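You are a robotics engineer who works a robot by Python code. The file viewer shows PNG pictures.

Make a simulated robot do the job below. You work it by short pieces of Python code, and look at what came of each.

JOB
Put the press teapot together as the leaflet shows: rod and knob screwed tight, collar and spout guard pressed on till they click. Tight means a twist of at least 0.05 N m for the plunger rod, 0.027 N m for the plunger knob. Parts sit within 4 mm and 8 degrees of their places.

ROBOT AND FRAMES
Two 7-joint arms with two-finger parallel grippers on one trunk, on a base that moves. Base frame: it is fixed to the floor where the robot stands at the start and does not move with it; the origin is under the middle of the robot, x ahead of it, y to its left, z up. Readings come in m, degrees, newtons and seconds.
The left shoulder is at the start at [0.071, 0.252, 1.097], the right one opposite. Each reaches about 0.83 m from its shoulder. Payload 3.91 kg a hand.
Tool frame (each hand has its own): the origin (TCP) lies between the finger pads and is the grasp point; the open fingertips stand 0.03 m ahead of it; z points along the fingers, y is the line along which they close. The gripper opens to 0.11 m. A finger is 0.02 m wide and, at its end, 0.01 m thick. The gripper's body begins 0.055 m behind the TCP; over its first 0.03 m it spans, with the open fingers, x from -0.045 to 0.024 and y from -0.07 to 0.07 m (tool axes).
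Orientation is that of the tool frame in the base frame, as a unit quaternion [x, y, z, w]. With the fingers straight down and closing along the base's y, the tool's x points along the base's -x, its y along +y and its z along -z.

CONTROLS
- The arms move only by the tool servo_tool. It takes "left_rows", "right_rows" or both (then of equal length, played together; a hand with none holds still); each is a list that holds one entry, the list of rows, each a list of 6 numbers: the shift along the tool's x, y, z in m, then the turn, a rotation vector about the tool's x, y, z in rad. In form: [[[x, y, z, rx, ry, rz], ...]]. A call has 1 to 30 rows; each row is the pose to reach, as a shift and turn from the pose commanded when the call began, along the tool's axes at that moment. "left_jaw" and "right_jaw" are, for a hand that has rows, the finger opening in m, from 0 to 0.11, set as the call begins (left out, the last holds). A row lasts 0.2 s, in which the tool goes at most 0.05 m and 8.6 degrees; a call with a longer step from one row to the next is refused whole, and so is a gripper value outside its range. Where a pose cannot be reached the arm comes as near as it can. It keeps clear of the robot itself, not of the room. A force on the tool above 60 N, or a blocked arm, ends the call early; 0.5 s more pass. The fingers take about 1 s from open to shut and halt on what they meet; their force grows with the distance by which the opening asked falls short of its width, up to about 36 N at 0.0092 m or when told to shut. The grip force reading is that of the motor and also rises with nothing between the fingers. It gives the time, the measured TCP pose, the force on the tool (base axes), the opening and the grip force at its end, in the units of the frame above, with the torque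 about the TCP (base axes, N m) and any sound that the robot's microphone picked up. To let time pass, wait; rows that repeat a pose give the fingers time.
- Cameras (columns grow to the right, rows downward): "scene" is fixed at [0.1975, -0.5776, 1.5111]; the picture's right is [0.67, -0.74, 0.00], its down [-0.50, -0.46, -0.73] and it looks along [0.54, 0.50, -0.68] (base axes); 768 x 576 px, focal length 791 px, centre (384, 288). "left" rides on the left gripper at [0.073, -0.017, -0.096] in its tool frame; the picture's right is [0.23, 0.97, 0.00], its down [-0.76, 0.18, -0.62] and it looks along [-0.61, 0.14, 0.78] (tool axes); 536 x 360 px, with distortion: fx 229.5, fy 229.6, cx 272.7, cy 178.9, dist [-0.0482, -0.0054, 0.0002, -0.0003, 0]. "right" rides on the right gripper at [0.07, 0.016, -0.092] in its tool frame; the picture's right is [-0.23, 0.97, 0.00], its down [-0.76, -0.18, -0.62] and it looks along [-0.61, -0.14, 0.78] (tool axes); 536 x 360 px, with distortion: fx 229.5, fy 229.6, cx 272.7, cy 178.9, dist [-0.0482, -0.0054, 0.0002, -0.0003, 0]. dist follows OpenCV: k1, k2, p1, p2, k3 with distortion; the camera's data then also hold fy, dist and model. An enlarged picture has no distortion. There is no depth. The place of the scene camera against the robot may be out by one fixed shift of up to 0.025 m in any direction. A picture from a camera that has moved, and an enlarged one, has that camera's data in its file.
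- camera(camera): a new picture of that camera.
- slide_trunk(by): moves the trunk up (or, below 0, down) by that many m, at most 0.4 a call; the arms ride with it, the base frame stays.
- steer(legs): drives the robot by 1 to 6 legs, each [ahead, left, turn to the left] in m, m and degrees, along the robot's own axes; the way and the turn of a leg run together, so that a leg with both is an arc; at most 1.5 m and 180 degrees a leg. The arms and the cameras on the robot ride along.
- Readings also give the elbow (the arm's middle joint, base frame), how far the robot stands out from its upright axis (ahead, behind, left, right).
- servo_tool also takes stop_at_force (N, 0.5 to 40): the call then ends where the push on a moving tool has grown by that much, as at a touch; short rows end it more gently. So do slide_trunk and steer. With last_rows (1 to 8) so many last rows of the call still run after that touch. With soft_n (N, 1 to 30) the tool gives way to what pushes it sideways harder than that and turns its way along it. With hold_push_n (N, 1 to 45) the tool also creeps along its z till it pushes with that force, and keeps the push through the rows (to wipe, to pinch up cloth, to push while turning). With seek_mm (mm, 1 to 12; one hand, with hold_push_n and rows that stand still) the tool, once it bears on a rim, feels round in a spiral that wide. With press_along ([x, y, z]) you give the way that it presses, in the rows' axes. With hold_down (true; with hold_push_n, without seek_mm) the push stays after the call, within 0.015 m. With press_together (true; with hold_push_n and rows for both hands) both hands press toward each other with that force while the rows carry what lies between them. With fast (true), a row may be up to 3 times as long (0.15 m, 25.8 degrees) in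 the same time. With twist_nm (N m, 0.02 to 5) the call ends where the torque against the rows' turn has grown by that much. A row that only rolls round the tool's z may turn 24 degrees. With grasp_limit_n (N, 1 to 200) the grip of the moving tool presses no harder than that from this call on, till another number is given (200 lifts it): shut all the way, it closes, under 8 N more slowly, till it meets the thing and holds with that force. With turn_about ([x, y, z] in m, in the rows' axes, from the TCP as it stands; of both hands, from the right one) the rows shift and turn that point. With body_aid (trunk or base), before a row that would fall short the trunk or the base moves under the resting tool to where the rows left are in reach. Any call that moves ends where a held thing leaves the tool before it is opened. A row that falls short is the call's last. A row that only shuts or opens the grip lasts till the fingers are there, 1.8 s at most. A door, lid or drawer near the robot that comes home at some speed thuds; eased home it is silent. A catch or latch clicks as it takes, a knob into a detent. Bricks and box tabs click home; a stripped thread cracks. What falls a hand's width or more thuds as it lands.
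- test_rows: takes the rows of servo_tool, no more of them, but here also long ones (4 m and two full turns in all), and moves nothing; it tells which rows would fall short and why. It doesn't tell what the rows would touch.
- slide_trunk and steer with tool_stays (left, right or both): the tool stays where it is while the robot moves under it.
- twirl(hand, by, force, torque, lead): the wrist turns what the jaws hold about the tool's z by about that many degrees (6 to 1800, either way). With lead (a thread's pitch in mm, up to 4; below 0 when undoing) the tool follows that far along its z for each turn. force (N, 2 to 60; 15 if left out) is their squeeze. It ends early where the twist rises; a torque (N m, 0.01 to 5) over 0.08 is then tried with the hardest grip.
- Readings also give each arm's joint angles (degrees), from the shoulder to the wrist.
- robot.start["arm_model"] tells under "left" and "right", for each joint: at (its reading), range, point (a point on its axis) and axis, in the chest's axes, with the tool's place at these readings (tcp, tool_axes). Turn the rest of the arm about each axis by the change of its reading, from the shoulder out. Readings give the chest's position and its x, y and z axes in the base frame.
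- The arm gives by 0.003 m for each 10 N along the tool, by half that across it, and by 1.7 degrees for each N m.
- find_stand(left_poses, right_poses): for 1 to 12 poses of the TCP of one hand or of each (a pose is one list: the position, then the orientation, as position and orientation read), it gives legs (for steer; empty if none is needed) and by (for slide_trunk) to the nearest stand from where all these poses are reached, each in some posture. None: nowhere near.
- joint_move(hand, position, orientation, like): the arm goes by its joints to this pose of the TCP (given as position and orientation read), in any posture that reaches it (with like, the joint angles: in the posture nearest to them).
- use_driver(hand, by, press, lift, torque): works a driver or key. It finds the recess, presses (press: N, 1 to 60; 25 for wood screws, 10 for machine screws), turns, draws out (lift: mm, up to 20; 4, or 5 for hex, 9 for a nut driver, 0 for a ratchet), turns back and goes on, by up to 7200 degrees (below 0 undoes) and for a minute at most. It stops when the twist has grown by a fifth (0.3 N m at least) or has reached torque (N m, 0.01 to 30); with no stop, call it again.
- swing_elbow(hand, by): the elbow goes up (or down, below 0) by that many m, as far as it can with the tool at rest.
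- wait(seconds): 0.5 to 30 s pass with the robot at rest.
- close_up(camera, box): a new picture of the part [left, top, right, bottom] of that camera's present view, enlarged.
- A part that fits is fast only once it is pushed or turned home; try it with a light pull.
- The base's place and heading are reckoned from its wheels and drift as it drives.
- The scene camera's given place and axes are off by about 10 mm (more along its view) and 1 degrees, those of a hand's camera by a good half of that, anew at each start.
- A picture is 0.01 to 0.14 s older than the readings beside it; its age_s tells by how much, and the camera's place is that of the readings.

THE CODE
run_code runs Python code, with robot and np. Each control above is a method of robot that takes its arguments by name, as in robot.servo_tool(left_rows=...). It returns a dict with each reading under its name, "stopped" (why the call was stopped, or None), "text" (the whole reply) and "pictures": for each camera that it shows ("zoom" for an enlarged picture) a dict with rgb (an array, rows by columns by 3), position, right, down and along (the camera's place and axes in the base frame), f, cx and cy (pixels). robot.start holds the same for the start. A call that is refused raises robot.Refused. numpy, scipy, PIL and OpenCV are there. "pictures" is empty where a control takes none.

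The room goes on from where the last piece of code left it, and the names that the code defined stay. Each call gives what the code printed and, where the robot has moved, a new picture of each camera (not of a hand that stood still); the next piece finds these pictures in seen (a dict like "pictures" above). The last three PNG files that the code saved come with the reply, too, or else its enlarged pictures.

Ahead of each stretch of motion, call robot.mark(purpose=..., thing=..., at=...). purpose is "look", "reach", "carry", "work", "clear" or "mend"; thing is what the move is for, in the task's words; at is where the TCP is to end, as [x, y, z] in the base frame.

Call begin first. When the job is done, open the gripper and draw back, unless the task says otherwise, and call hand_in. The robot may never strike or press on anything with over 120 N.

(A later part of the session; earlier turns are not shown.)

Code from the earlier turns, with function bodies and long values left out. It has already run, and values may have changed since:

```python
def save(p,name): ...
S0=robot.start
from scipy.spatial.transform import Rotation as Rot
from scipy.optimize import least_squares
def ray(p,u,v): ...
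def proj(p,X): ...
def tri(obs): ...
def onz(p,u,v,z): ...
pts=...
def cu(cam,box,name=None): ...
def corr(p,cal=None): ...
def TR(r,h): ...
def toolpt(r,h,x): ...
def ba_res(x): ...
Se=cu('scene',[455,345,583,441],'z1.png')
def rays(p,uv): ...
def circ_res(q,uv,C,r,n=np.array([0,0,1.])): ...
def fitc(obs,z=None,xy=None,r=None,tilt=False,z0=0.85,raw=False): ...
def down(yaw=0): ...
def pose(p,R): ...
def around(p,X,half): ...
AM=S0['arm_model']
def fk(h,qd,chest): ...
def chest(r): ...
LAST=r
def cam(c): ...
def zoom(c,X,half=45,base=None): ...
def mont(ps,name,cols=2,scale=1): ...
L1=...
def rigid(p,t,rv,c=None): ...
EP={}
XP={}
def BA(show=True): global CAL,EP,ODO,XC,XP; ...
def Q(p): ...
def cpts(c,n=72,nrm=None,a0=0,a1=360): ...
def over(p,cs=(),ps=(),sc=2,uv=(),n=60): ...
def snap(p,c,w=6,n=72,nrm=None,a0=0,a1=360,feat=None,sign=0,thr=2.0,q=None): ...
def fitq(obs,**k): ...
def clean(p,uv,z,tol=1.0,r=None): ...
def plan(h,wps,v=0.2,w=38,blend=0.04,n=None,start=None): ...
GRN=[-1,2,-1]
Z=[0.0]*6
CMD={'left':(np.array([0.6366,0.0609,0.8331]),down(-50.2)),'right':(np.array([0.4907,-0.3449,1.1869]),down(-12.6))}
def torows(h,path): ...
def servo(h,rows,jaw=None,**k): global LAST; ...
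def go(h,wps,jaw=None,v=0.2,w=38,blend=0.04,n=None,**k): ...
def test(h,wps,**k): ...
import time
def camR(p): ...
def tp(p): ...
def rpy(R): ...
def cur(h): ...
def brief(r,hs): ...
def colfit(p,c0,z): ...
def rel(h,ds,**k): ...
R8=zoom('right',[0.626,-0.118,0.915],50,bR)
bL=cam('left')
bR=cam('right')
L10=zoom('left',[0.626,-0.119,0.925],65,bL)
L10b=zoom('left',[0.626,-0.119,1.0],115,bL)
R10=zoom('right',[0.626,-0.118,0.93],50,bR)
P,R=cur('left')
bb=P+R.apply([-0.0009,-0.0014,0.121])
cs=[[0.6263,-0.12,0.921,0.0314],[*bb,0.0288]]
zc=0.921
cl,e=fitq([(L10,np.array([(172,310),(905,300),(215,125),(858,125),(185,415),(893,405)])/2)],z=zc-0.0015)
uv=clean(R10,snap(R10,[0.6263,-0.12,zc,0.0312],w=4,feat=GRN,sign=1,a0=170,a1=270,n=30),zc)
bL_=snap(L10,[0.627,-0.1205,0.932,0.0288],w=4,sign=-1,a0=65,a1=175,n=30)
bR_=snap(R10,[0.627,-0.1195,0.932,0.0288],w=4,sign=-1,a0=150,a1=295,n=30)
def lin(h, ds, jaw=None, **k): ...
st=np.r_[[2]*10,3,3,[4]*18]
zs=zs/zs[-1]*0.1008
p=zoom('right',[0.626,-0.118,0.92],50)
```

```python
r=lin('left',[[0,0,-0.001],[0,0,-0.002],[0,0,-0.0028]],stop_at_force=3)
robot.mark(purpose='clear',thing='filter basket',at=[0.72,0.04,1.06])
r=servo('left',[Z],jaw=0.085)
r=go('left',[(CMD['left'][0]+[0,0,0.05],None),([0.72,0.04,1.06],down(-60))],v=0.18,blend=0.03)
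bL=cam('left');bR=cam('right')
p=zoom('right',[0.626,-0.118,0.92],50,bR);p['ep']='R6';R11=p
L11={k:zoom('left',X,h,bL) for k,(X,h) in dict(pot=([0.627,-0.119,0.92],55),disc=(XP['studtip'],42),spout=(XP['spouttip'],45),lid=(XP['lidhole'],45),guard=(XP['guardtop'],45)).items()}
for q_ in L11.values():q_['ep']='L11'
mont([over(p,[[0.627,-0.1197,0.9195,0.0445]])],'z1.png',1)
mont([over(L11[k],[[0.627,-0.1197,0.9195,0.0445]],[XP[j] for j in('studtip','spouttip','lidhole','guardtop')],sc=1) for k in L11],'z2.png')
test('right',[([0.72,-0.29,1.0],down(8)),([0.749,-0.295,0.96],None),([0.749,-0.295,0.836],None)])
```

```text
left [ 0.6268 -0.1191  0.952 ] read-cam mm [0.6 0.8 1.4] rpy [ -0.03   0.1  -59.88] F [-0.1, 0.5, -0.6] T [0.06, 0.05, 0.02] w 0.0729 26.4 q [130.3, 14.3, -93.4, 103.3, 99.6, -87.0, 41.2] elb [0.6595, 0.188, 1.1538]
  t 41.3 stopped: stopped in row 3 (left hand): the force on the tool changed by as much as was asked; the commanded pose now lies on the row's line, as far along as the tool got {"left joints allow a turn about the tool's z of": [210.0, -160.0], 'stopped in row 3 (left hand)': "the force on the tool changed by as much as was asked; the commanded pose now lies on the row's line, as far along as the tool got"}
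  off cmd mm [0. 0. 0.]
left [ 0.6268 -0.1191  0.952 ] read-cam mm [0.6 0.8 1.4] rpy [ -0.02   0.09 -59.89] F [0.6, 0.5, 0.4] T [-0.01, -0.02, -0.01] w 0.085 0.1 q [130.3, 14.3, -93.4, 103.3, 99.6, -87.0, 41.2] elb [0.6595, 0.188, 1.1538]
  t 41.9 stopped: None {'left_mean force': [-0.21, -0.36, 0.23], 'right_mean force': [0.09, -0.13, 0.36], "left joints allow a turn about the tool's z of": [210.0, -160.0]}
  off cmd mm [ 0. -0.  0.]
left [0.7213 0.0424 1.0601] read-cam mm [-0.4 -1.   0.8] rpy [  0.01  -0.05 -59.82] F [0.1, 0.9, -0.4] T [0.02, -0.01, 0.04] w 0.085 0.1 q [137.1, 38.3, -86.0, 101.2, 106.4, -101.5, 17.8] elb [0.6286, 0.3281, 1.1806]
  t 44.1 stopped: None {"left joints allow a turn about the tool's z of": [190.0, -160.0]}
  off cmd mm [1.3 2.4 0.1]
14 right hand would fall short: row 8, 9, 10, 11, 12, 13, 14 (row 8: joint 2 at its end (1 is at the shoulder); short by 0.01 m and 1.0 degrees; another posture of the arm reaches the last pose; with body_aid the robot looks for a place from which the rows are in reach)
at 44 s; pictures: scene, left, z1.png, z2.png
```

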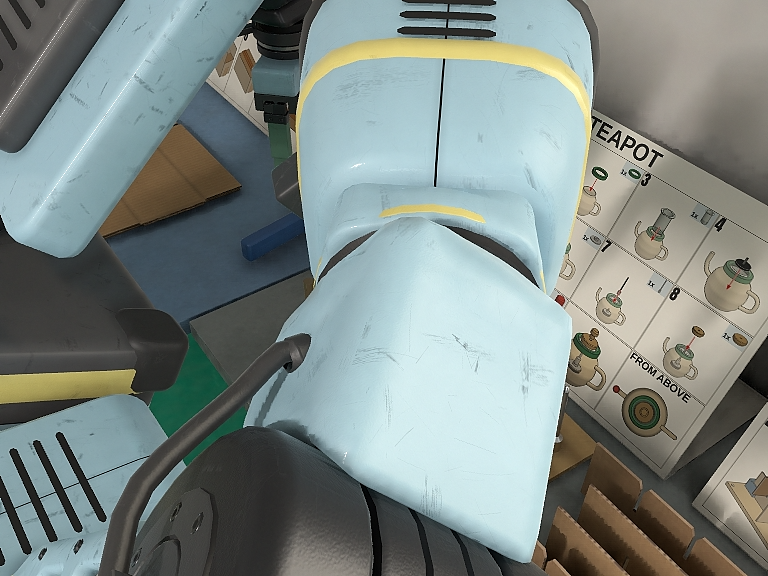

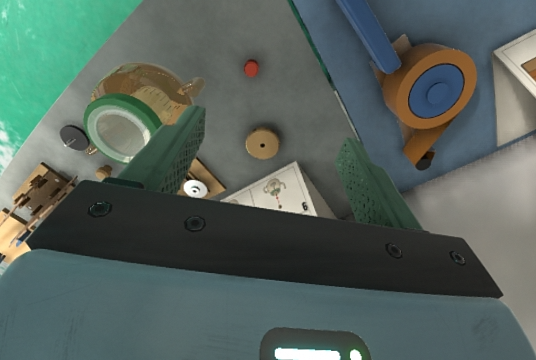

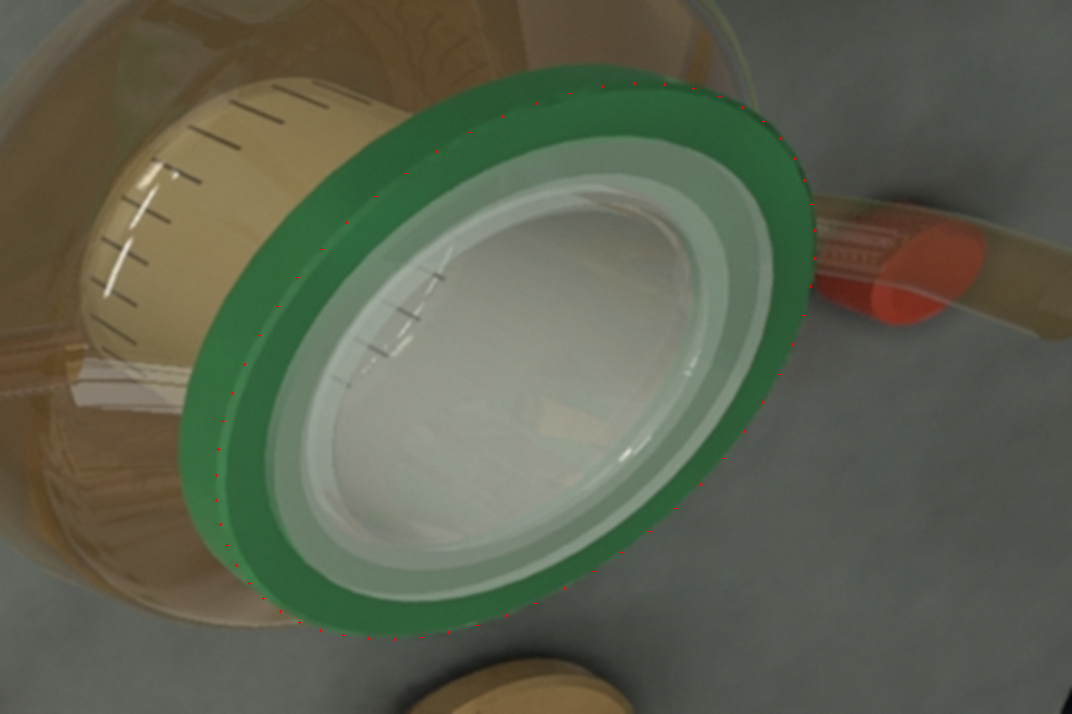

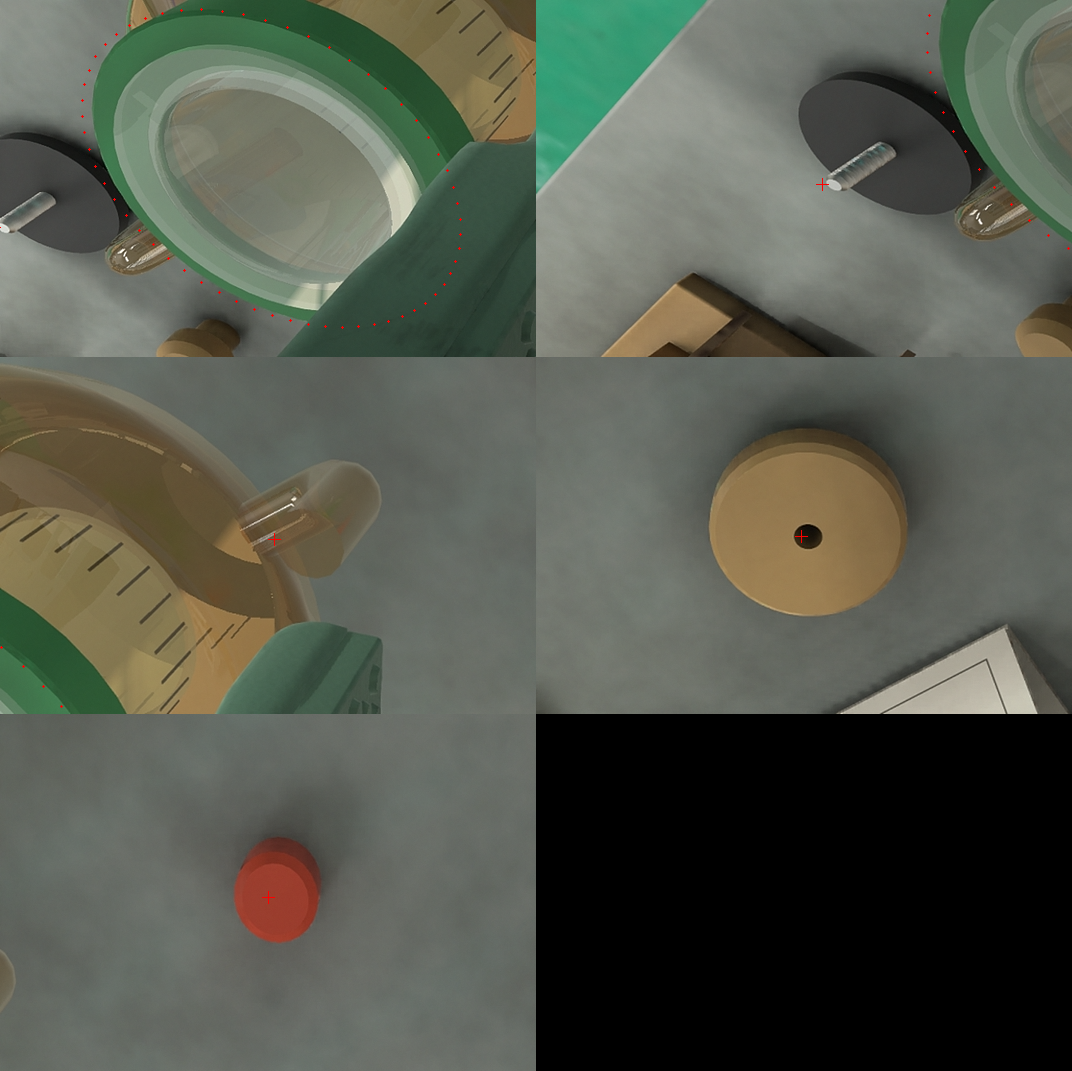

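```python
CH=chest(LAST)
def ik(h,P,R,q0,ez=None):
    rg=np.array(AM[h]['range'])
    def f(q):
        p,M,J=fk(h,q,CH)
        r=[(p-P)*1000,Rot.from_matrix(M@R.as_matrix().T).as_rotvec()*300,(q-q0)*0.002]
        if ez is not None:r.append([(J[3][2]-ez)*100])
        return np.concatenate(r)
    s=least_squares(f,np.clip(q0,rg[:,0]+1,rg[:,1]-1),bounds=(rg[:,0],rg[:,1]))
    return s.x.round(0),round(float(np.linalg.norm(s.fun[:6])),1),fk(h,s.x,CH)[2][3].round(3)
q0=np.array(LAST['right_joint angles'])
for ez in (1.34,1.30,1.26,1.22,1.18):
    q,e,el=ik('right',*cur('right'),q0,ez);print(ez,q,e,el);q0=q
for nm,P,y in (('yel',[0.749,-0.295,0.9],8),('yel0',[0.749,-0.295,0.836],8),('disc',[0.54,-0.287,0.84],8),('disc2',[0.54,-0.287,0.95],8),('pot',[0.627,-0.12,1.08],20)):
    q0=np.array([90,70,90,110,-80,90,-60.])
    for ez in (1.25,1.15,1.05):
        print(nm,ez,*ik('right',np.array(P),down(y),q0,ez))
```

```text
1.34 [  20.  135.   45.  115.  -38.   92. -131.] 0.0 [ 0.234 -0.512  1.34 ]
1.3 [   6.  128.   63.  115.  -44.  100. -122.] 0.0 [ 0.268 -0.544  1.3  ]
1.26 [ -11.  125.   85.  115.  -48.  108. -114.] 0.0 [ 0.305 -0.562  1.26 ]
1.22 [ -25.  126.  102.  115.  -51.  115. -107.] 0.1 [ 0.337 -0.568  1.227]
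1.18 [ -25.  126.  103.  115.  -51.  115. -107.] 0.6 [ 0.337 -0.568  1.227]
yel 1.25 [ 151.   10. -147.   80.  -41.   55. -163.] 0.0 [ 0.5   -0.388  1.246]
yel 1.15 [ 132.   25. -110.   80.  -77.   77. -149.] 0.0 [ 0.497 -0.462  1.15 ]
yel 1.05 [ 110.   26.  -75.   80. -101.   99. -148.] 0.0 [ 0.495 -0.466  1.05 ]
yel0 1.25 [ 144.   10. -147.   79.  -46.   50. -161.] 0.4 [ 0.517 -0.39   1.206]
yel0 1.15 [ 133.   20. -124.   78.  -71.   64. -151.] 0.0 [ 0.508 -0.443  1.15 ]
yel0 1.05 [ 111.   26.  -88.   78.  -97.   86. -148.] 0.0 [ 0.494 -0.468  1.05 ]
disc 1.25 [155. -23. 147. 126.  82.  52.  76.] 123.9 [ 0.508 -0.23   1.256]
disc 1.15 [155. -23. 147. 126.  82.  52.  76.] 123.9 [ 0.509 -0.23   1.256]
disc 1.05 [155. -23. 147. 126.  82.  52.  76.] 123.9 [ 0.509 -0.23   1.255]
disc2 1.25 [ 159.   42. -126.  131.  -72.   67. -125.] 0.0 [ 0.385 -0.53   1.25 ]
disc2 1.15 [ 134.   49.  -96.  131.  -81.   87. -120.] 0.0 [ 0.398 -0.561  1.15 ]
disc2 1.05 [ 106.   46.  -66.  130.  -88.  107. -118.] 0.0 [ 0.411 -0.553  1.05 ]
pot 1.25 [ 148.   14.  -93.   96.  -63.   91. -131.] 0.0 [ 0.494 -0.398  1.25 ]
pot 1.15 [ 127.   11.  -68.   96.  -80.  112. -123.] 0.0 [ 0.532 -0.388  1.15 ]
pot 1.05 [ 124.   10.  -65.   97.  -82.  115. -123.] 1.1 [ 0.536 -0.383  1.135]
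at 44 s; pictures: none, as the robot has not moved
```

```python
qa=np.array(LAST['right_joint angles']);PT=np.array([0.735,-0.295,1.03])
qb,e,el=ik('right',PT,down(8),np.array([132,25,-110,80,-77,77,-149.]),1.18);print(qb,e,el)
for s in np.linspace(0,1,11):
    p,M,J=fk('right',qa+s*(qb-qa),CH);print(round(s,1),p,M[:,2],J[3],J[5])
print(chest(LAST))
```

```text
[ 136.   27.  -94.   80.  -77.   96. -148.] 0.0 [ 0.484 -0.47   1.18 ]
0.0 [ 0.4922 -0.3442  1.1858] [ 0.0015  0.0011 -0.9999] [ 0.2328 -0.5089  1.3427] [ 0.4919 -0.3445  1.3757]
0.1 [ 0.4859 -0.4258  1.1975] [ 0.1343  0.1206 -0.9835] [ 0.1795 -0.5453  1.3001] [ 0.4604 -0.4488  1.3843]
0.2 [ 0.4769 -0.4938  1.1824] [ 0.241   0.2448 -0.9391] [ 0.1482 -0.5753  1.2424] [ 0.4311 -0.5403  1.3607]
0.3 [ 0.4801 -0.5383  1.1452] [ 0.3061  0.3704 -0.8769] [ 0.1435 -0.598   1.1789] [ 0.422  -0.6087  1.3117]
0.4 [ 0.5033 -0.5534  1.0981] [ 0.3186  0.4878 -0.8127] [ 0.166  -0.6122  1.1201] [ 0.4428 -0.6461  1.2524]
0.5 [ 0.5447 -0.538   1.0547] [ 0.2757  0.5807 -0.766 ] [ 0.2117 -0.6166  1.0755] [ 0.4923 -0.6484  1.2001]
0.6 [ 0.5949 -0.4967  1.0241] [ 0.1878  0.6265 -0.7564] [ 0.273  -0.61    1.0523] [ 0.5592 -0.6158  1.1677]
0.7 [ 0.643  -0.4392  1.0086] [ 0.0808  0.6015 -0.7947] [ 0.3402 -0.5919  1.0538] [ 0.6277 -0.5535  1.1595]
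0.8 [ 0.6819 -0.3783  1.0052] [-0.0078  0.4869 -0.8733] [ 0.4032 -0.5619  1.0792] [ 0.6834 -0.4709  1.171 ]
0.9 [ 0.7112 -0.3272  1.011 ] [-0.0408  0.278  -0.9596] [ 0.4531 -0.5207  1.1238] [ 0.719  -0.3801  1.1933]
1.0 [ 0.735  -0.2952  1.0279] [ 0.0019 -0.0096 -0.9999] [ 0.484  -0.4697  1.1803] [ 0.7346 -0.2934  1.2178]
(array([ 0.2576, -0.0335,  1.1067]), array([[ 0.8455,  0.2177,  0.4877],
       [-0.1886,  0.976 , -0.1087],
       [-0.4996, -0.0001,  0.8662]]))
at 44 s; pictures: none, as the robot has not moved
```

```python
robot.mark(purpose='reach',thing='yellow filter disc',at=[0.749,-0.295,0.837])
LAST=robot.joint_move(hand='right',position=[0.745,-0.295,1.02],orientation=[float(x) for x in down(8).as_quat()],like=[float(x) for x in qb])
brief(LAST,['right']);CMD['right']=(np.array([0.745,-0.295,1.02]),down(8))
bR=cam('right')
R12={k:zoom('right',X,h,bR) for k,(X,h) in dict(yel=(XP['yel'],55),grey=(XP['grey'],45),rod=(XP['rodtip'],45),c1=(XP['boardc1'],45),c3=(XP['boardc3'],45)).items()}
for p in R12.values():p['ep']='R12'
mont([over(p,[],list(XP.values()),sc=1) for p in R12.values()],'z1.png')
```

```text
right [ 0.7447 -0.2959  1.0187] read-cam mm [0.1 0.3 0.9] rpy [0.4  0.03 7.69] F [0.2, 0.4, -0.6] T [0.0, -0.02, 0.01] w 0.1101 0.0 q [134.0, 25.8, -91.6, 76.9, -78.7, 97.0, -148.7] elb [0.493, -0.4633, 1.1662]
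  t 49.7 stopped: None {}
at 50 s; pictures: scene, right, z1.png
```

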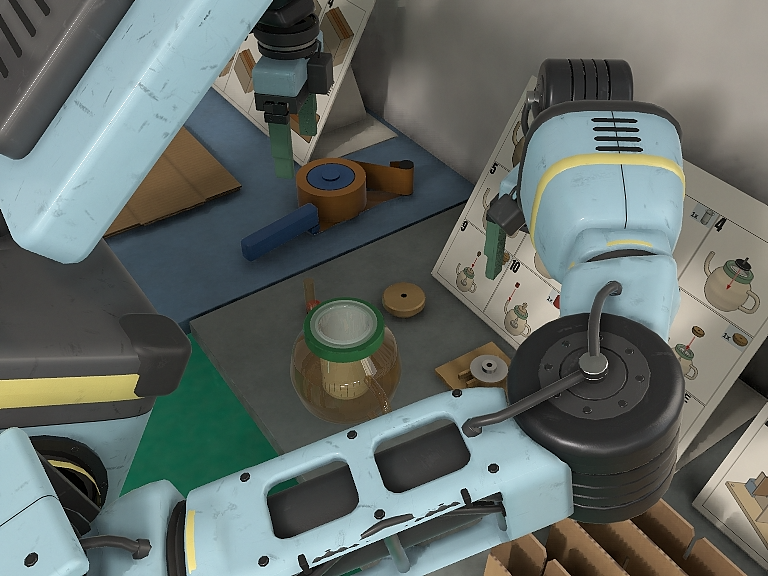

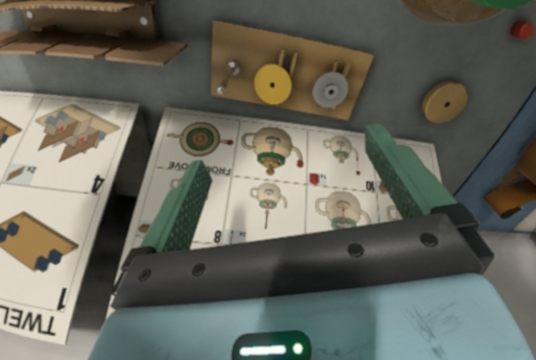

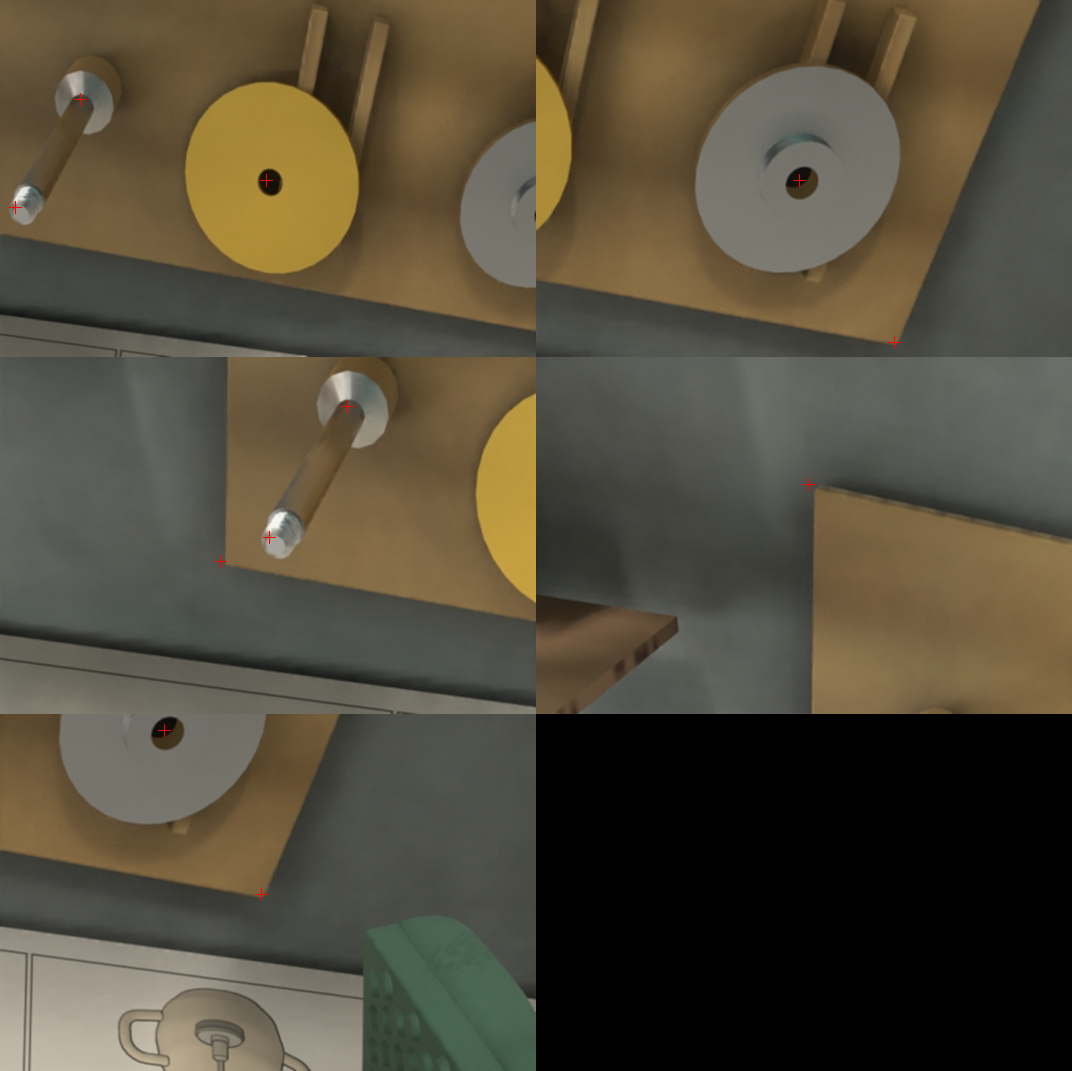

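```python
pts['yel']+=[(R12['yel'],270,182.3)]
pts['grey']+=[(R12['grey'],802-536,183)]
pts['boardc3']+=[(R12['grey'],898.5-536,345)]
pts['boardc4']+=[(R12['rod'],225.5,565-357)]
pts['boardc1']+=[(R12['c1'],815-536,489.5-357)]
pts['rodtip']+=[(R12['rod'],275.5,546-357)]
pts['rodcone']+=[(R12['rod'],352.5,409-357)]
pts['card1']+=[(R12['c1'],678-536,624-357)]
pts['railR']=[(Se,284,453),(R12['yel'],320,10),(L1['grey'],594.5-536,27)]
pts['railL']=[(Se,233,398),(R12['yel'],381,25),(L1['grey'],647-536,41.5)]
pts['studtip']+=[(L11['disc'],834-536,185)]
pts['lidhole']+=[(L11['lid'],808-536,536.5-357)]
pts['guardtop']+=[(L11['guard'],275,899.5-714)]
BA();print({k:(v*1000).round(1) for k,v in EP.items()})
YEL=[1,0.6,-1.6]
p=R12['yel'];ny=np.array([-0.121,-0.287,1]);ny/=np.linalg.norm(ny)
uv=snap(p,[*XP['yel'],0.0245],nrm=ny,w=6,feat=YEL,sign=-1);uv2=snap(Se,[*XP['yel'],0.0245],nrm=ny,w=6,feat=YEL,sign=-1,a0=-60,a1=120,n=36)
print(fitq([(p,uv),(Se,uv2)],tilt=True,z0=0.815))
Sp=cu('scene',[282,272,410,368],'z1.png');Sp['ep']='S'
```

```text
cost 448.1 471 out [('knobtop', 'R0', array([0.9, 3.6])), ('card1', 'S', array([-93. ,  -0.7])), ('card1', 'R0', array([ 28.3, -26.6])), ('card1', 'L0', array([ 30.3, -11.3])), ('card1', 'R12', array([-10.1,   1.5]))]
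{'scene': array([-0.0082, -0.0107, -0.012 ,  0.0228,  0.0055,  0.0115]), 'left': array([-0.0031,  0.0071,  0.0047,  0.006 , -0.0022,  0.0085]), 'right': array([-0.0031, -0.0058, -0.0167, -0.0082, -0.0152, -0.0011])} [0.0097 0.0552 0.0302] [-0.002   0.0008 -0.0013]
sd {'scene': array([0.0021, 0.0019, 0.0021, 0.0018, 0.0023, 0.002 ]), 'left': array([0.0003, 0.0007, 0.0015, 0.0018, 0.0017, 0.0016]), 'right': array([0.0004, 0.0007, 0.0017, 0.0018, 0.0018, 0.0017])}
studtip [ 0.5399 -0.2864  0.8294] [0.0008 0.0007 0.0016]
knobtop [ 0.6094 -0.3174  0.8247] [0.0008 0.0007 0.0016]
rodtip [ 0.7209 -0.3487  0.9091] [0.0009 0.0006 0.0016]
boardc1 [ 0.67   -0.3645  0.8059] [0.0009 0.0007 0.0016]
boardc2 [ 0.7256 -0.1734  0.8057] [0.0007 0.0006 0.0016]
boardc3 [ 0.8109 -0.1985  0.8059] [0.0008 0.0006 0.0016]
lidhole [ 0.7932 -0.0655  0.8181] [0.0007 0.0006 0.0016]
guardtop [0.702  0.0136 0.8172] [0.0006 0.0005 0.0016]
spouttip [ 0.6587 -0.029   0.9058] [0.0007 0.0005 0.0017]
yel [ 0.7478 -0.3036  0.8155] [0.0009 0.0007 0.0017]
grey [ 0.7614 -0.2288  0.8235] [0.0008 0.0006 0.0016]
rodcone [ 0.7209 -0.3485  0.824 ] [0.0009 0.0007 0.0017]
disctop [ 0.5398 -0.2866  0.8065] [0.0008 0.0007 0.0016]
card1 [ 0.6835 -0.3787  0.8772] [0.001  0.0016 0.0023]
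boardc4 [ 0.7554 -0.3896  0.8059] [0.001  0.0008 0.0016]
leafL [ 0.8654 -0.0547  0.8045] [0.001  0.0007 0.0019]
card2 [ 0.5748 -0.3737  0.8857] [0.001  0.0007 0.0017]
railR [ 0.7081 -0.2866  0.8146] [0.0008 0.0006 0.0016]
railL [ 0.7129 -0.2713  0.8143] [0.0008 0.0006 0.0017]
flange [0.8124 0.0273 0.898  0.0366] [0.0007 0.0006 0.0016 0.0001]
potrim [ 0.6231 -0.122   0.9137  0.0396] [0.0007 0.0006 0.0016 0.0001]
colin [0.6364 0.0605 0.8095 0.0293] [0.0006 0.0006 0.0017 0.0001]
{'L0': array([ 0.2, -0.1, -0.5,  0.4,  0. ,  0.5]), 'L1': array([-0.3,  0.4, -0.2,  0.1,  0.6, -0.2]), 'L11': array([-1. , -0.3,  0.5, -0.5,  0.6, -1. ]), 'L2': array([ 0.3,  0.3, -0.9,  0.3,  0.1, -0.1]), 'L4': array([ 0.3,  0.5, -0.1,  0.2, -0.1,  0.1]), 'L5': array([ 0.7,  0.4,  0.2,  0.1, -0.2,  0.2]), 'L6': array([-0.1,  0.3,  0.1, -0.3, -0.4,  0.5]), 'L8': array([-0.1, -0.5,  1.1, -0.2,  0.1,  0.1]), 'R0': array([-0.2,  0.1, -0.2,  0.9,  0.5, -0.3]), 'R1': array([ 0.2,  0.1, -0. , -0.4, -0.5,  0.8]), 'R12': array([-0.4, -0.6,  0.3, -0.4, -0.1, -0.1]), 'R6': array([ 0.4, -0.9, -0.5, -0.7,  0.1, -0.4])}
(array([ 0.748 , -0.3035,  0.8149,  0.0249, -0.0991, -0.2848]), 0.22)
at 50 s; pictures: z1.png
```

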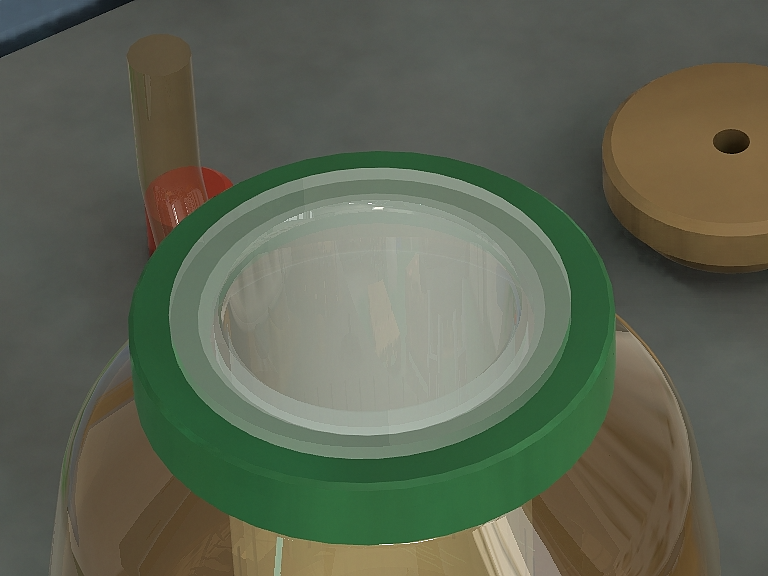

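```python
pts['card1']=pts['card1'][:3];XP['card1']=np.array([0.696,-0.403,0.8856]);BA(False)
r=go('right',[([0.7454,-0.2925,0.95],down(14)),([0.7454,-0.2925,0.868],None)],jaw=0.086,v=0.11)
bR=cam('right')
R13=zoom('right',XP['yel']+[-0.01,0,0],100,bR);R13['ep']='R13'
P,R=cur('right')
def tips(h,w=None):
    P,R=cur(h);w=(w or LAST[h+'_gripper_width'])/2
    return [P+R.apply([sx*0.0097,sy*w,0.03]) for sx in(1,-1) for sy in (1,-1)]
mont([over(R13,[],list(XP.values())+tips('right'))],'z1.png',1)
uv=snap(R13,[*XP['yel'],0.0249],nrm=ny,w=8,feat=YEL,sign=-1);print(fitq([(R13,uv)],tilt=True,r=0.0249,z0=0.815))
```

```text
right [ 0.7458 -0.2929  0.8662] read-cam mm [-1.7 -0.5  1. ] rpy [ 0.13  0.19 13.99] F [-0.4, -0.3, -0.7] T [-0.01, 0.02, 0.0] w 0.0862 0.1 q [120.0, 26.6, -96.7, 80.2, -88.7, 83.5, -153.0] elb [0.4976, -0.4691, 1.0939]
  t 51.9 stopped: None {"right joints allow a turn about the tool's z of": [320.0, -10.0]}
  off cmd mm [ 0.4 -0.4 -1.8]
(array([ 0.7493, -0.3026,  0.8137,  0.0249, -0.1009, -0.2772]), 0.22)
at 52 s; pictures: scene, right, z1.png
```

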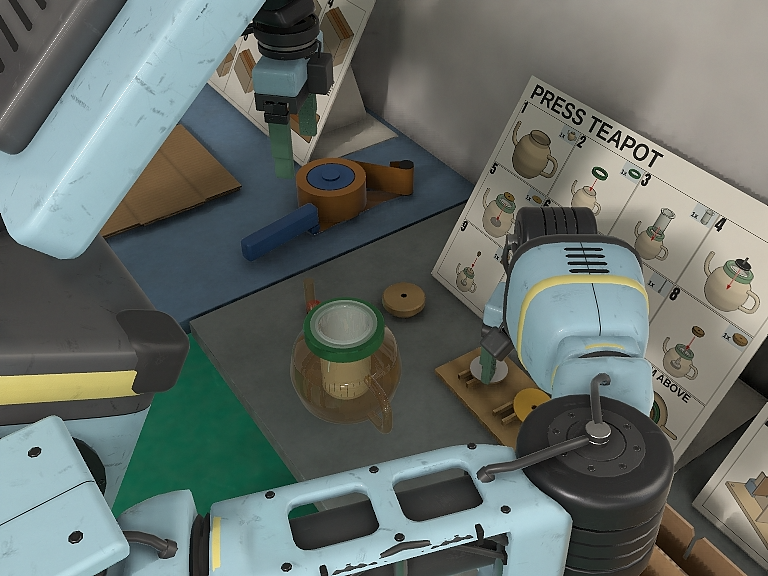

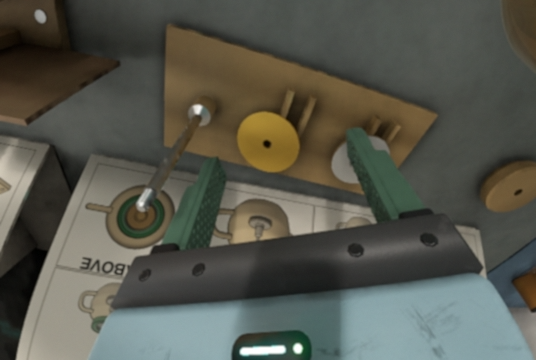

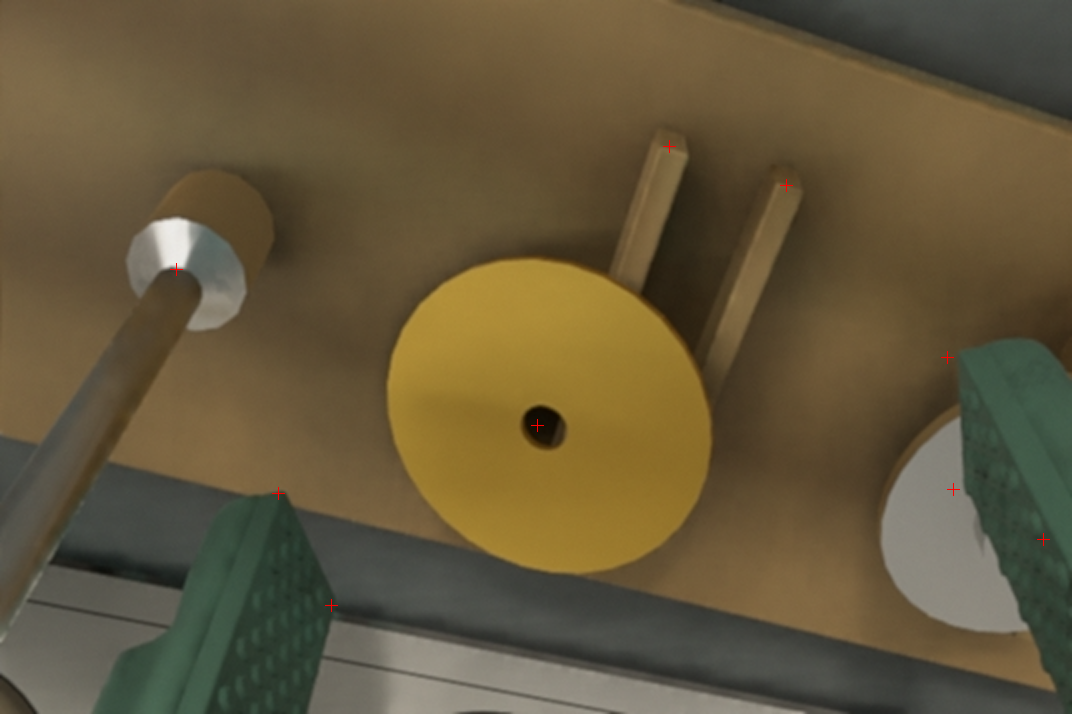

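```python
pts['yel']+=[(R13,543.5/2,427.5/2)];pts['railR']+=[(R13,670/2,150/2)];pts['rodcone']+=[(R13,187/2,274/2)]
d=np.array([0.0021,-0.0042,0])
zs=np.cumsum([1.5,2.5,3,3,3,3,2.5,2,2,2,2,1.5,1.5,1,1,1,1,1])/1000
r=lin('right',[d*min(1,(i+1)/3)+[0,0,-z] for i,z in enumerate(zs)],jaw=0.068,stop_at_force=2.5)
R14=zoom('right',XP['yel']+[-0.005,0,0],100);R14['ep']='R14'
mont([over(R14,[],list(XP.values())+tips('right'))],'z1.png',1)
def yfit(p,c,n,w=8):
    for w_ in (w,4):
        uv=snap(p,[*c[:3],0.0249],nrm=n,w=w_,feat=YEL,sign=-1,thr=8);c,e=fitq([(p,uv)],tilt=True,r=0.0249,z0=c[2]);n=np.r_[c[4:],1];n/=np.linalg.norm(n)
    P,R=tp(p);print('yellow',c,e,len(uv),'in tool',R.inv().apply(c[:3]-P),R.inv().apply(n));return c,n
yfit(R14,XP['yel'],ny)
```

```text
right [ 0.7478 -0.2969  0.8366] read-cam mm [0.4 0.4 2.4] rpy [ 0.14  0.19 13.82] F [0.1, 0.1, 0.5] T [0.0, -0.03, -0.02] w 0.0681 0.1 q [117.3, 26.1, -97.6, 78.4, -90.5, 81.0, -154.0] elb [0.4973, -0.4697, 1.077]
  t 55.7 stopped: stopped in row 17 (right hand): the force on the tool changed by as much as was asked; the commanded pose now lies on the row's line, as far along as the tool got {"right joints allow a turn about the tool's z of": [320.0, -10.0], 'stopped in row 17 (right hand)': "the force on the tool changed by as much as was asked; the commanded pose now lies on the row's line, as far along as the tool got"}
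  off cmd mm [0. 0. 0.]
yellow [ 0.7484 -0.3027  0.8132  0.0249 -0.1063 -0.2789] 0.28 72 in tool [ 0.0007 -0.0058  0.0234] [ 0.1659 -0.2328 -0.9583]
at 56 s; pictures: scene, right, z1.png
```

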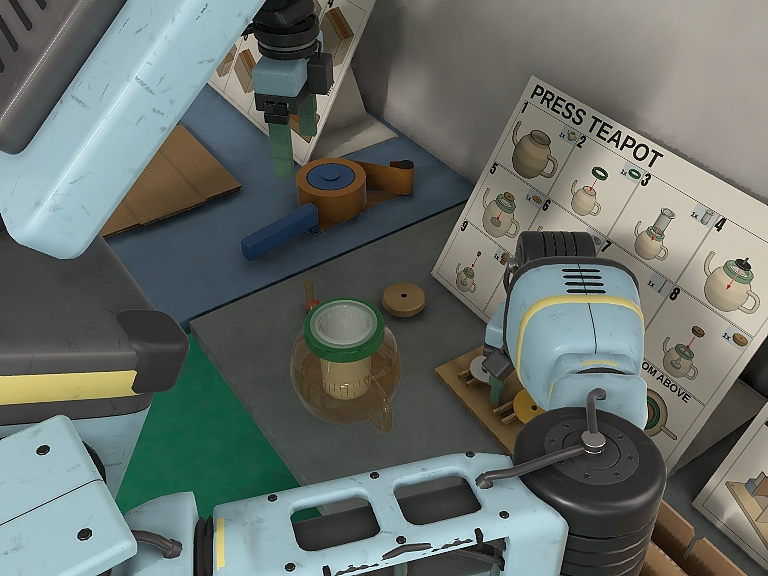

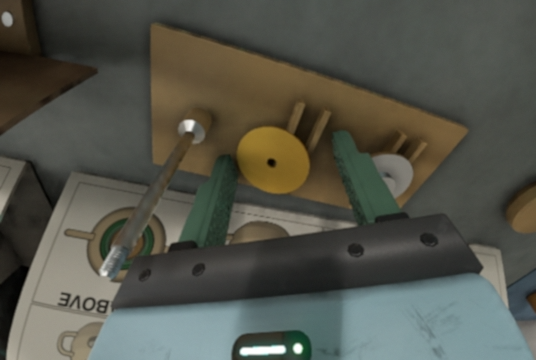

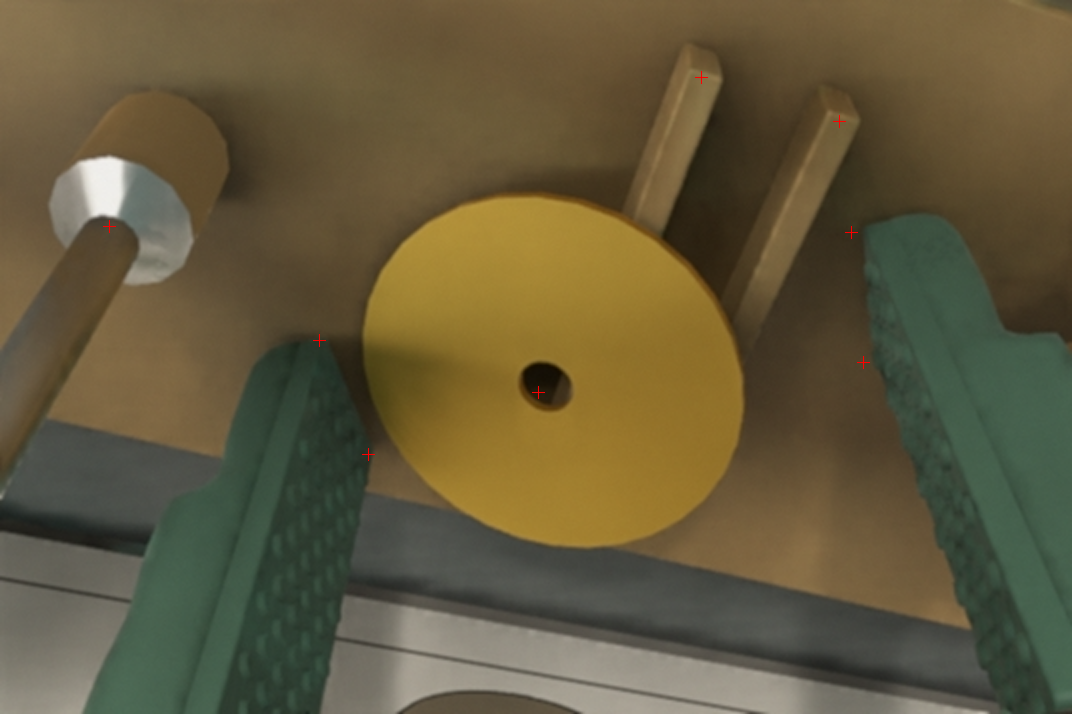

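```python
T0={h:tp(dict(S0['pictures'][h],cam=h)) for h in('left','right')}
def toolpt(r,h,x): return T0[h][0]+T0[h][1].apply(x)
pts['yel']+=[(R14,546/2,386.5/2)];pts['railR']+=[(R14,702/2,75/2)];pts['railL']+=[(R14,839/2,119/2)];pts['rodcone']+=[(R14,121.5/2,220/2)]
BA();print({k:(v*1000).round(1) for k,v in EP.items()})
robot.mark(purpose='work',thing='yellow filter disc',at=[0.7466,-0.292,0.837])
r=servo('right',[[0,y/1000,-0.0003,0,0,0] for y in (0.8,2,3.3,4.4,5.0)])
r=servo('right',[Z],jaw=0.0545)
R15=zoom('right',XP['yel']+[-0.005,0.005,0],100);R15['ep']='R15'
mont([over(R15,[],list(XP.values())+tips('right'))],'z1.png',1)
```

```text
cost 71.5 483 out [('knobtop', 'R0', array([1. , 3.5]))]
{'scene': array([-0.0063, -0.0103, -0.0143,  0.0235,  0.0043,  0.0111]), 'left': array([-0.0016,  0.0065,  0.0047,  0.0048, -0.0018,  0.0076]), 'right': array([-0.0044, -0.0057, -0.0161, -0.0092, -0.0138, -0.0011])} [0.0096 0.0551 0.0302] [-0.0026  0.0002 -0.0008]
sd {'scene': array([0.0021, 0.0019, 0.002 , 0.0017, 0.0023, 0.0018]), 'left': array([0.0003, 0.0007, 0.0014, 0.0017, 0.0016, 0.0016]), 'right': array([0.0004, 0.0007, 0.0015, 0.0016, 0.0017, 0.0017])}
studtip [ 0.5408 -0.2871  0.8275] [0.0008 0.0005 0.0015]
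knobtop [ 0.6106 -0.3181  0.8228] [0.0008 0.0005 0.0015]
rodtip [ 0.7225 -0.3493  0.9077] [0.0008 0.0005 0.0015]
boardc1 [ 0.6715 -0.3652  0.8041] [0.0008 0.0005 0.0015]
boardc2 [ 0.7271 -0.1733  0.8039] [0.0007 0.0005 0.0015]
boardc3 [ 0.8129 -0.1985  0.8042] [0.0007 0.0005 0.0015]
lidhole [ 0.7948 -0.0649  0.8166] [0.0006 0.0004 0.0015]
guardtop [0.7032 0.0145 0.8158] [0.0006 0.0005 0.0015]
spouttip [ 0.6596 -0.0282  0.9045] [0.0006 0.0005 0.0016]
yel [ 0.7496 -0.3039  0.8136] [0.0009 0.0005 0.0016]
grey [ 0.7632 -0.229   0.8219] [0.0007 0.0005 0.0015]
rodcone [ 0.7225 -0.3491  0.8223] [0.0008 0.0005 0.0015]
disctop [ 0.5407 -0.2873  0.8045] [0.0008 0.0006 0.0015]
card1 [ 0.698  -0.4042  0.884 ] [0.001  0.0006 0.0016]
boardc4 [ 0.7572 -0.3903  0.8042] [0.0009 0.0006 0.0015]
leafL [ 0.8672 -0.0539  0.803 ] [0.0009 0.0006 0.0017]
card2 [ 0.576  -0.3749  0.8841] [0.0009 0.0006 0.0016]
railR [ 0.7097 -0.2871  0.8128] [0.0008 0.0005 0.0015]
railL [ 0.7146 -0.2717  0.8124] [0.0007 0.0005 0.0015]
flange [0.814  0.0284 0.8969 0.0368] [0.0006 0.0005 0.0015 0.0001]
potrim [ 0.6242 -0.1218  0.9123  0.0398] [0.0006 0.0005 0.0015 0.0001]
colin [0.6373 0.0615 0.8078 0.0295] [0.0006 0.0005 0.0016 0.0001]
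{'L0': array([ 0.5, -0.3, -0.2,  0.2, -0.3,  0.4]), 'L1': array([ 0.2, -0.3,  0.2, -0.2,  0.3, -0.4]), 'L11': array([-0.9, -0.3,  0.3, -0.3,  0.5, -0.9]), 'L2': array([ 0.2,  0.2, -1.2,  0.3,  0.2, -0.1]), 'L4': array([-0.1,  0.6, -0.4,  0.3,  0.1,  0.1]), 'L5': array([ 0.2,  0.6, -0.2,  0.2, -0. ,  0.2]), 'L6': array([-0.3, -0.1, -0.1, -0.3, -0.3,  0.4]), 'L8': array([ 0.3, -0.4,  0.9, -0.1, -0. ,  0.2]), 'R0': array([-0.6,  0.3,  0. ,  1.1,  0.9,  0.1]), 'R1': array([ 0.2,  0.2,  0.1, -0.3, -0.4,  1.2]), 'R12': array([ 0.2,  0. , -0.3, -0.5, -0.7, -0.7]), 'R13': array([-0.4,  0. ,  0.4,  0.1,  0.1, -0.3]), 'R14': array([ 0.1,  0.1,  0.9, -0. , -0.1,  0. ]), 'R6': array([ 0.4, -0.7, -0.5, -0.6,  0.2, -0.1])}
right [ 0.7468 -0.2918  0.8373] read-cam mm [ 1.3 -0.3  0.7] rpy [ 0.1   0.14 13.87] F [0.0, -0.5, -0.1] T [-0.03, 0.02, 0.01] w 0.0681 0.1 q [117.2, 25.8, -97.5, 78.8, -90.6, 81.0, -153.3] elb [0.4965, -0.4672, 1.0776]
  t 56.9 stopped: None {"right joints allow a turn about the tool's z of": [320.0, -10.0]}
  off cmd mm [0.2 0.2 0.4]
right [ 0.7468 -0.2918  0.8373] read-cam mm [ 1.3 -0.2  0.7] rpy [ 0.1   0.14 13.87] F [-0.1, 0.4, -0.3] T [0.02, 0.01, 0.0] w 0.0539 0.1 q [117.2, 25.8, -97.5, 78.8, -90.6, 81.0, -153.3] elb [0.4965, -0.4672, 1.0776]
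  t 57.4 stopped: None {'left_mean force': [0.05, -0.05, 0.08], 'right_mean force': [-0.01, 0.02, -0.08], "right joints allow a turn about the tool's z of": [320.0, -10.0]}
  off cmd mm [0.2 0.2 0.4]
at 57 s; pictures: scene, right, z1.png
```

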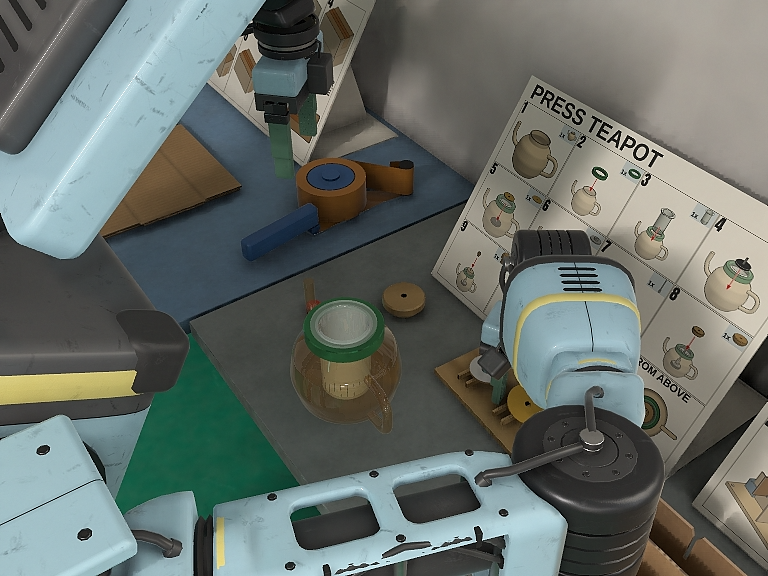

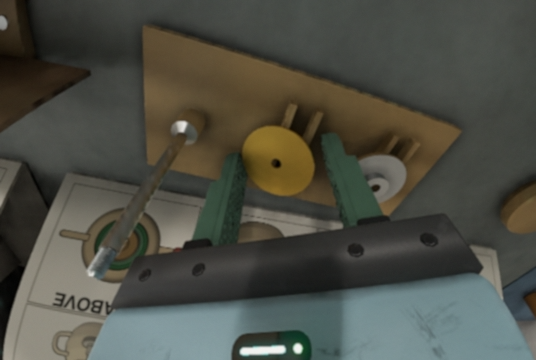

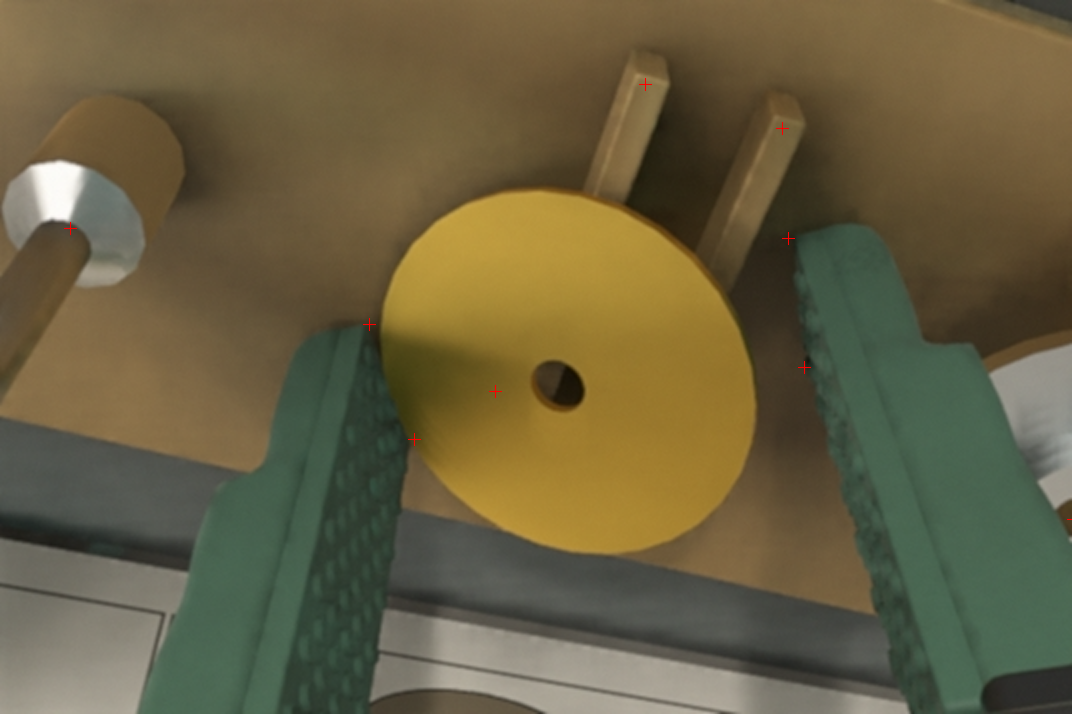

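```python
r=servo('right',[[0,-0.001,-0.001,0,0,0],[0,-0.0022,-0.0025,0,0,0],[0,-0.0028,-0.0035,0,0,0]])
time.sleep(0.3)
R16=zoom('right',XP['yel']+[-0.005,0.005,0],100);R16['ep']='R16'
def yfit(p,c,n,w=8,r=0.0247):
    for w_ in (w,4):
        uv=snap(p,[*c[:3],r],nrm=n,w=w_,feat=YEL,sign=-1,thr=8);c,e=fitq([(p,uv)],tilt=True,r=r,z0=c[2]);n=np.r_[c[4:],1];n/=np.linalg.norm(n)
    P,R=tp(p);print('yellow',c,e,len(uv),'in tool',R.inv().apply(c[:3]-P),R.inv().apply(n));return c,n
c,n=yfit(R16,XP['yel']+[-0.002,0.008,0],np.array([0,0,1.]),w=15)
mont([over(R16,[[*c[:4],*n]],list(XP.values())+tips('right'))],'z1.png',1)
```

```text
right [ 0.7478 -0.295   0.84  ] read-cam mm [-1.   1.   1.2] rpy [ 0.15  0.25 13.86] F [-0.5, 0.0, -0.3] T [-0.05, 0.01, -0.01] w 0.0539 0.1 q [117.5, 26.2, -97.4, 78.9, -90.4, 81.3, -153.6] elb [0.4962, -0.4685, 1.0804]
  t 58.3 stopped: None {"right joints allow a turn about the tool's z of": [320.0, -10.0]}
  off cmd mm [ 0.5 -0.3 -0.5]
yellow [ 0.747  -0.2954  0.8152  0.0247 -0.0191 -0.0032] 0.26 72 in tool [ 0.0008 -0.0002  0.0248] [ 0.0236  0.004  -0.9997]
at 58 s; pictures: scene, right, z1.png
```

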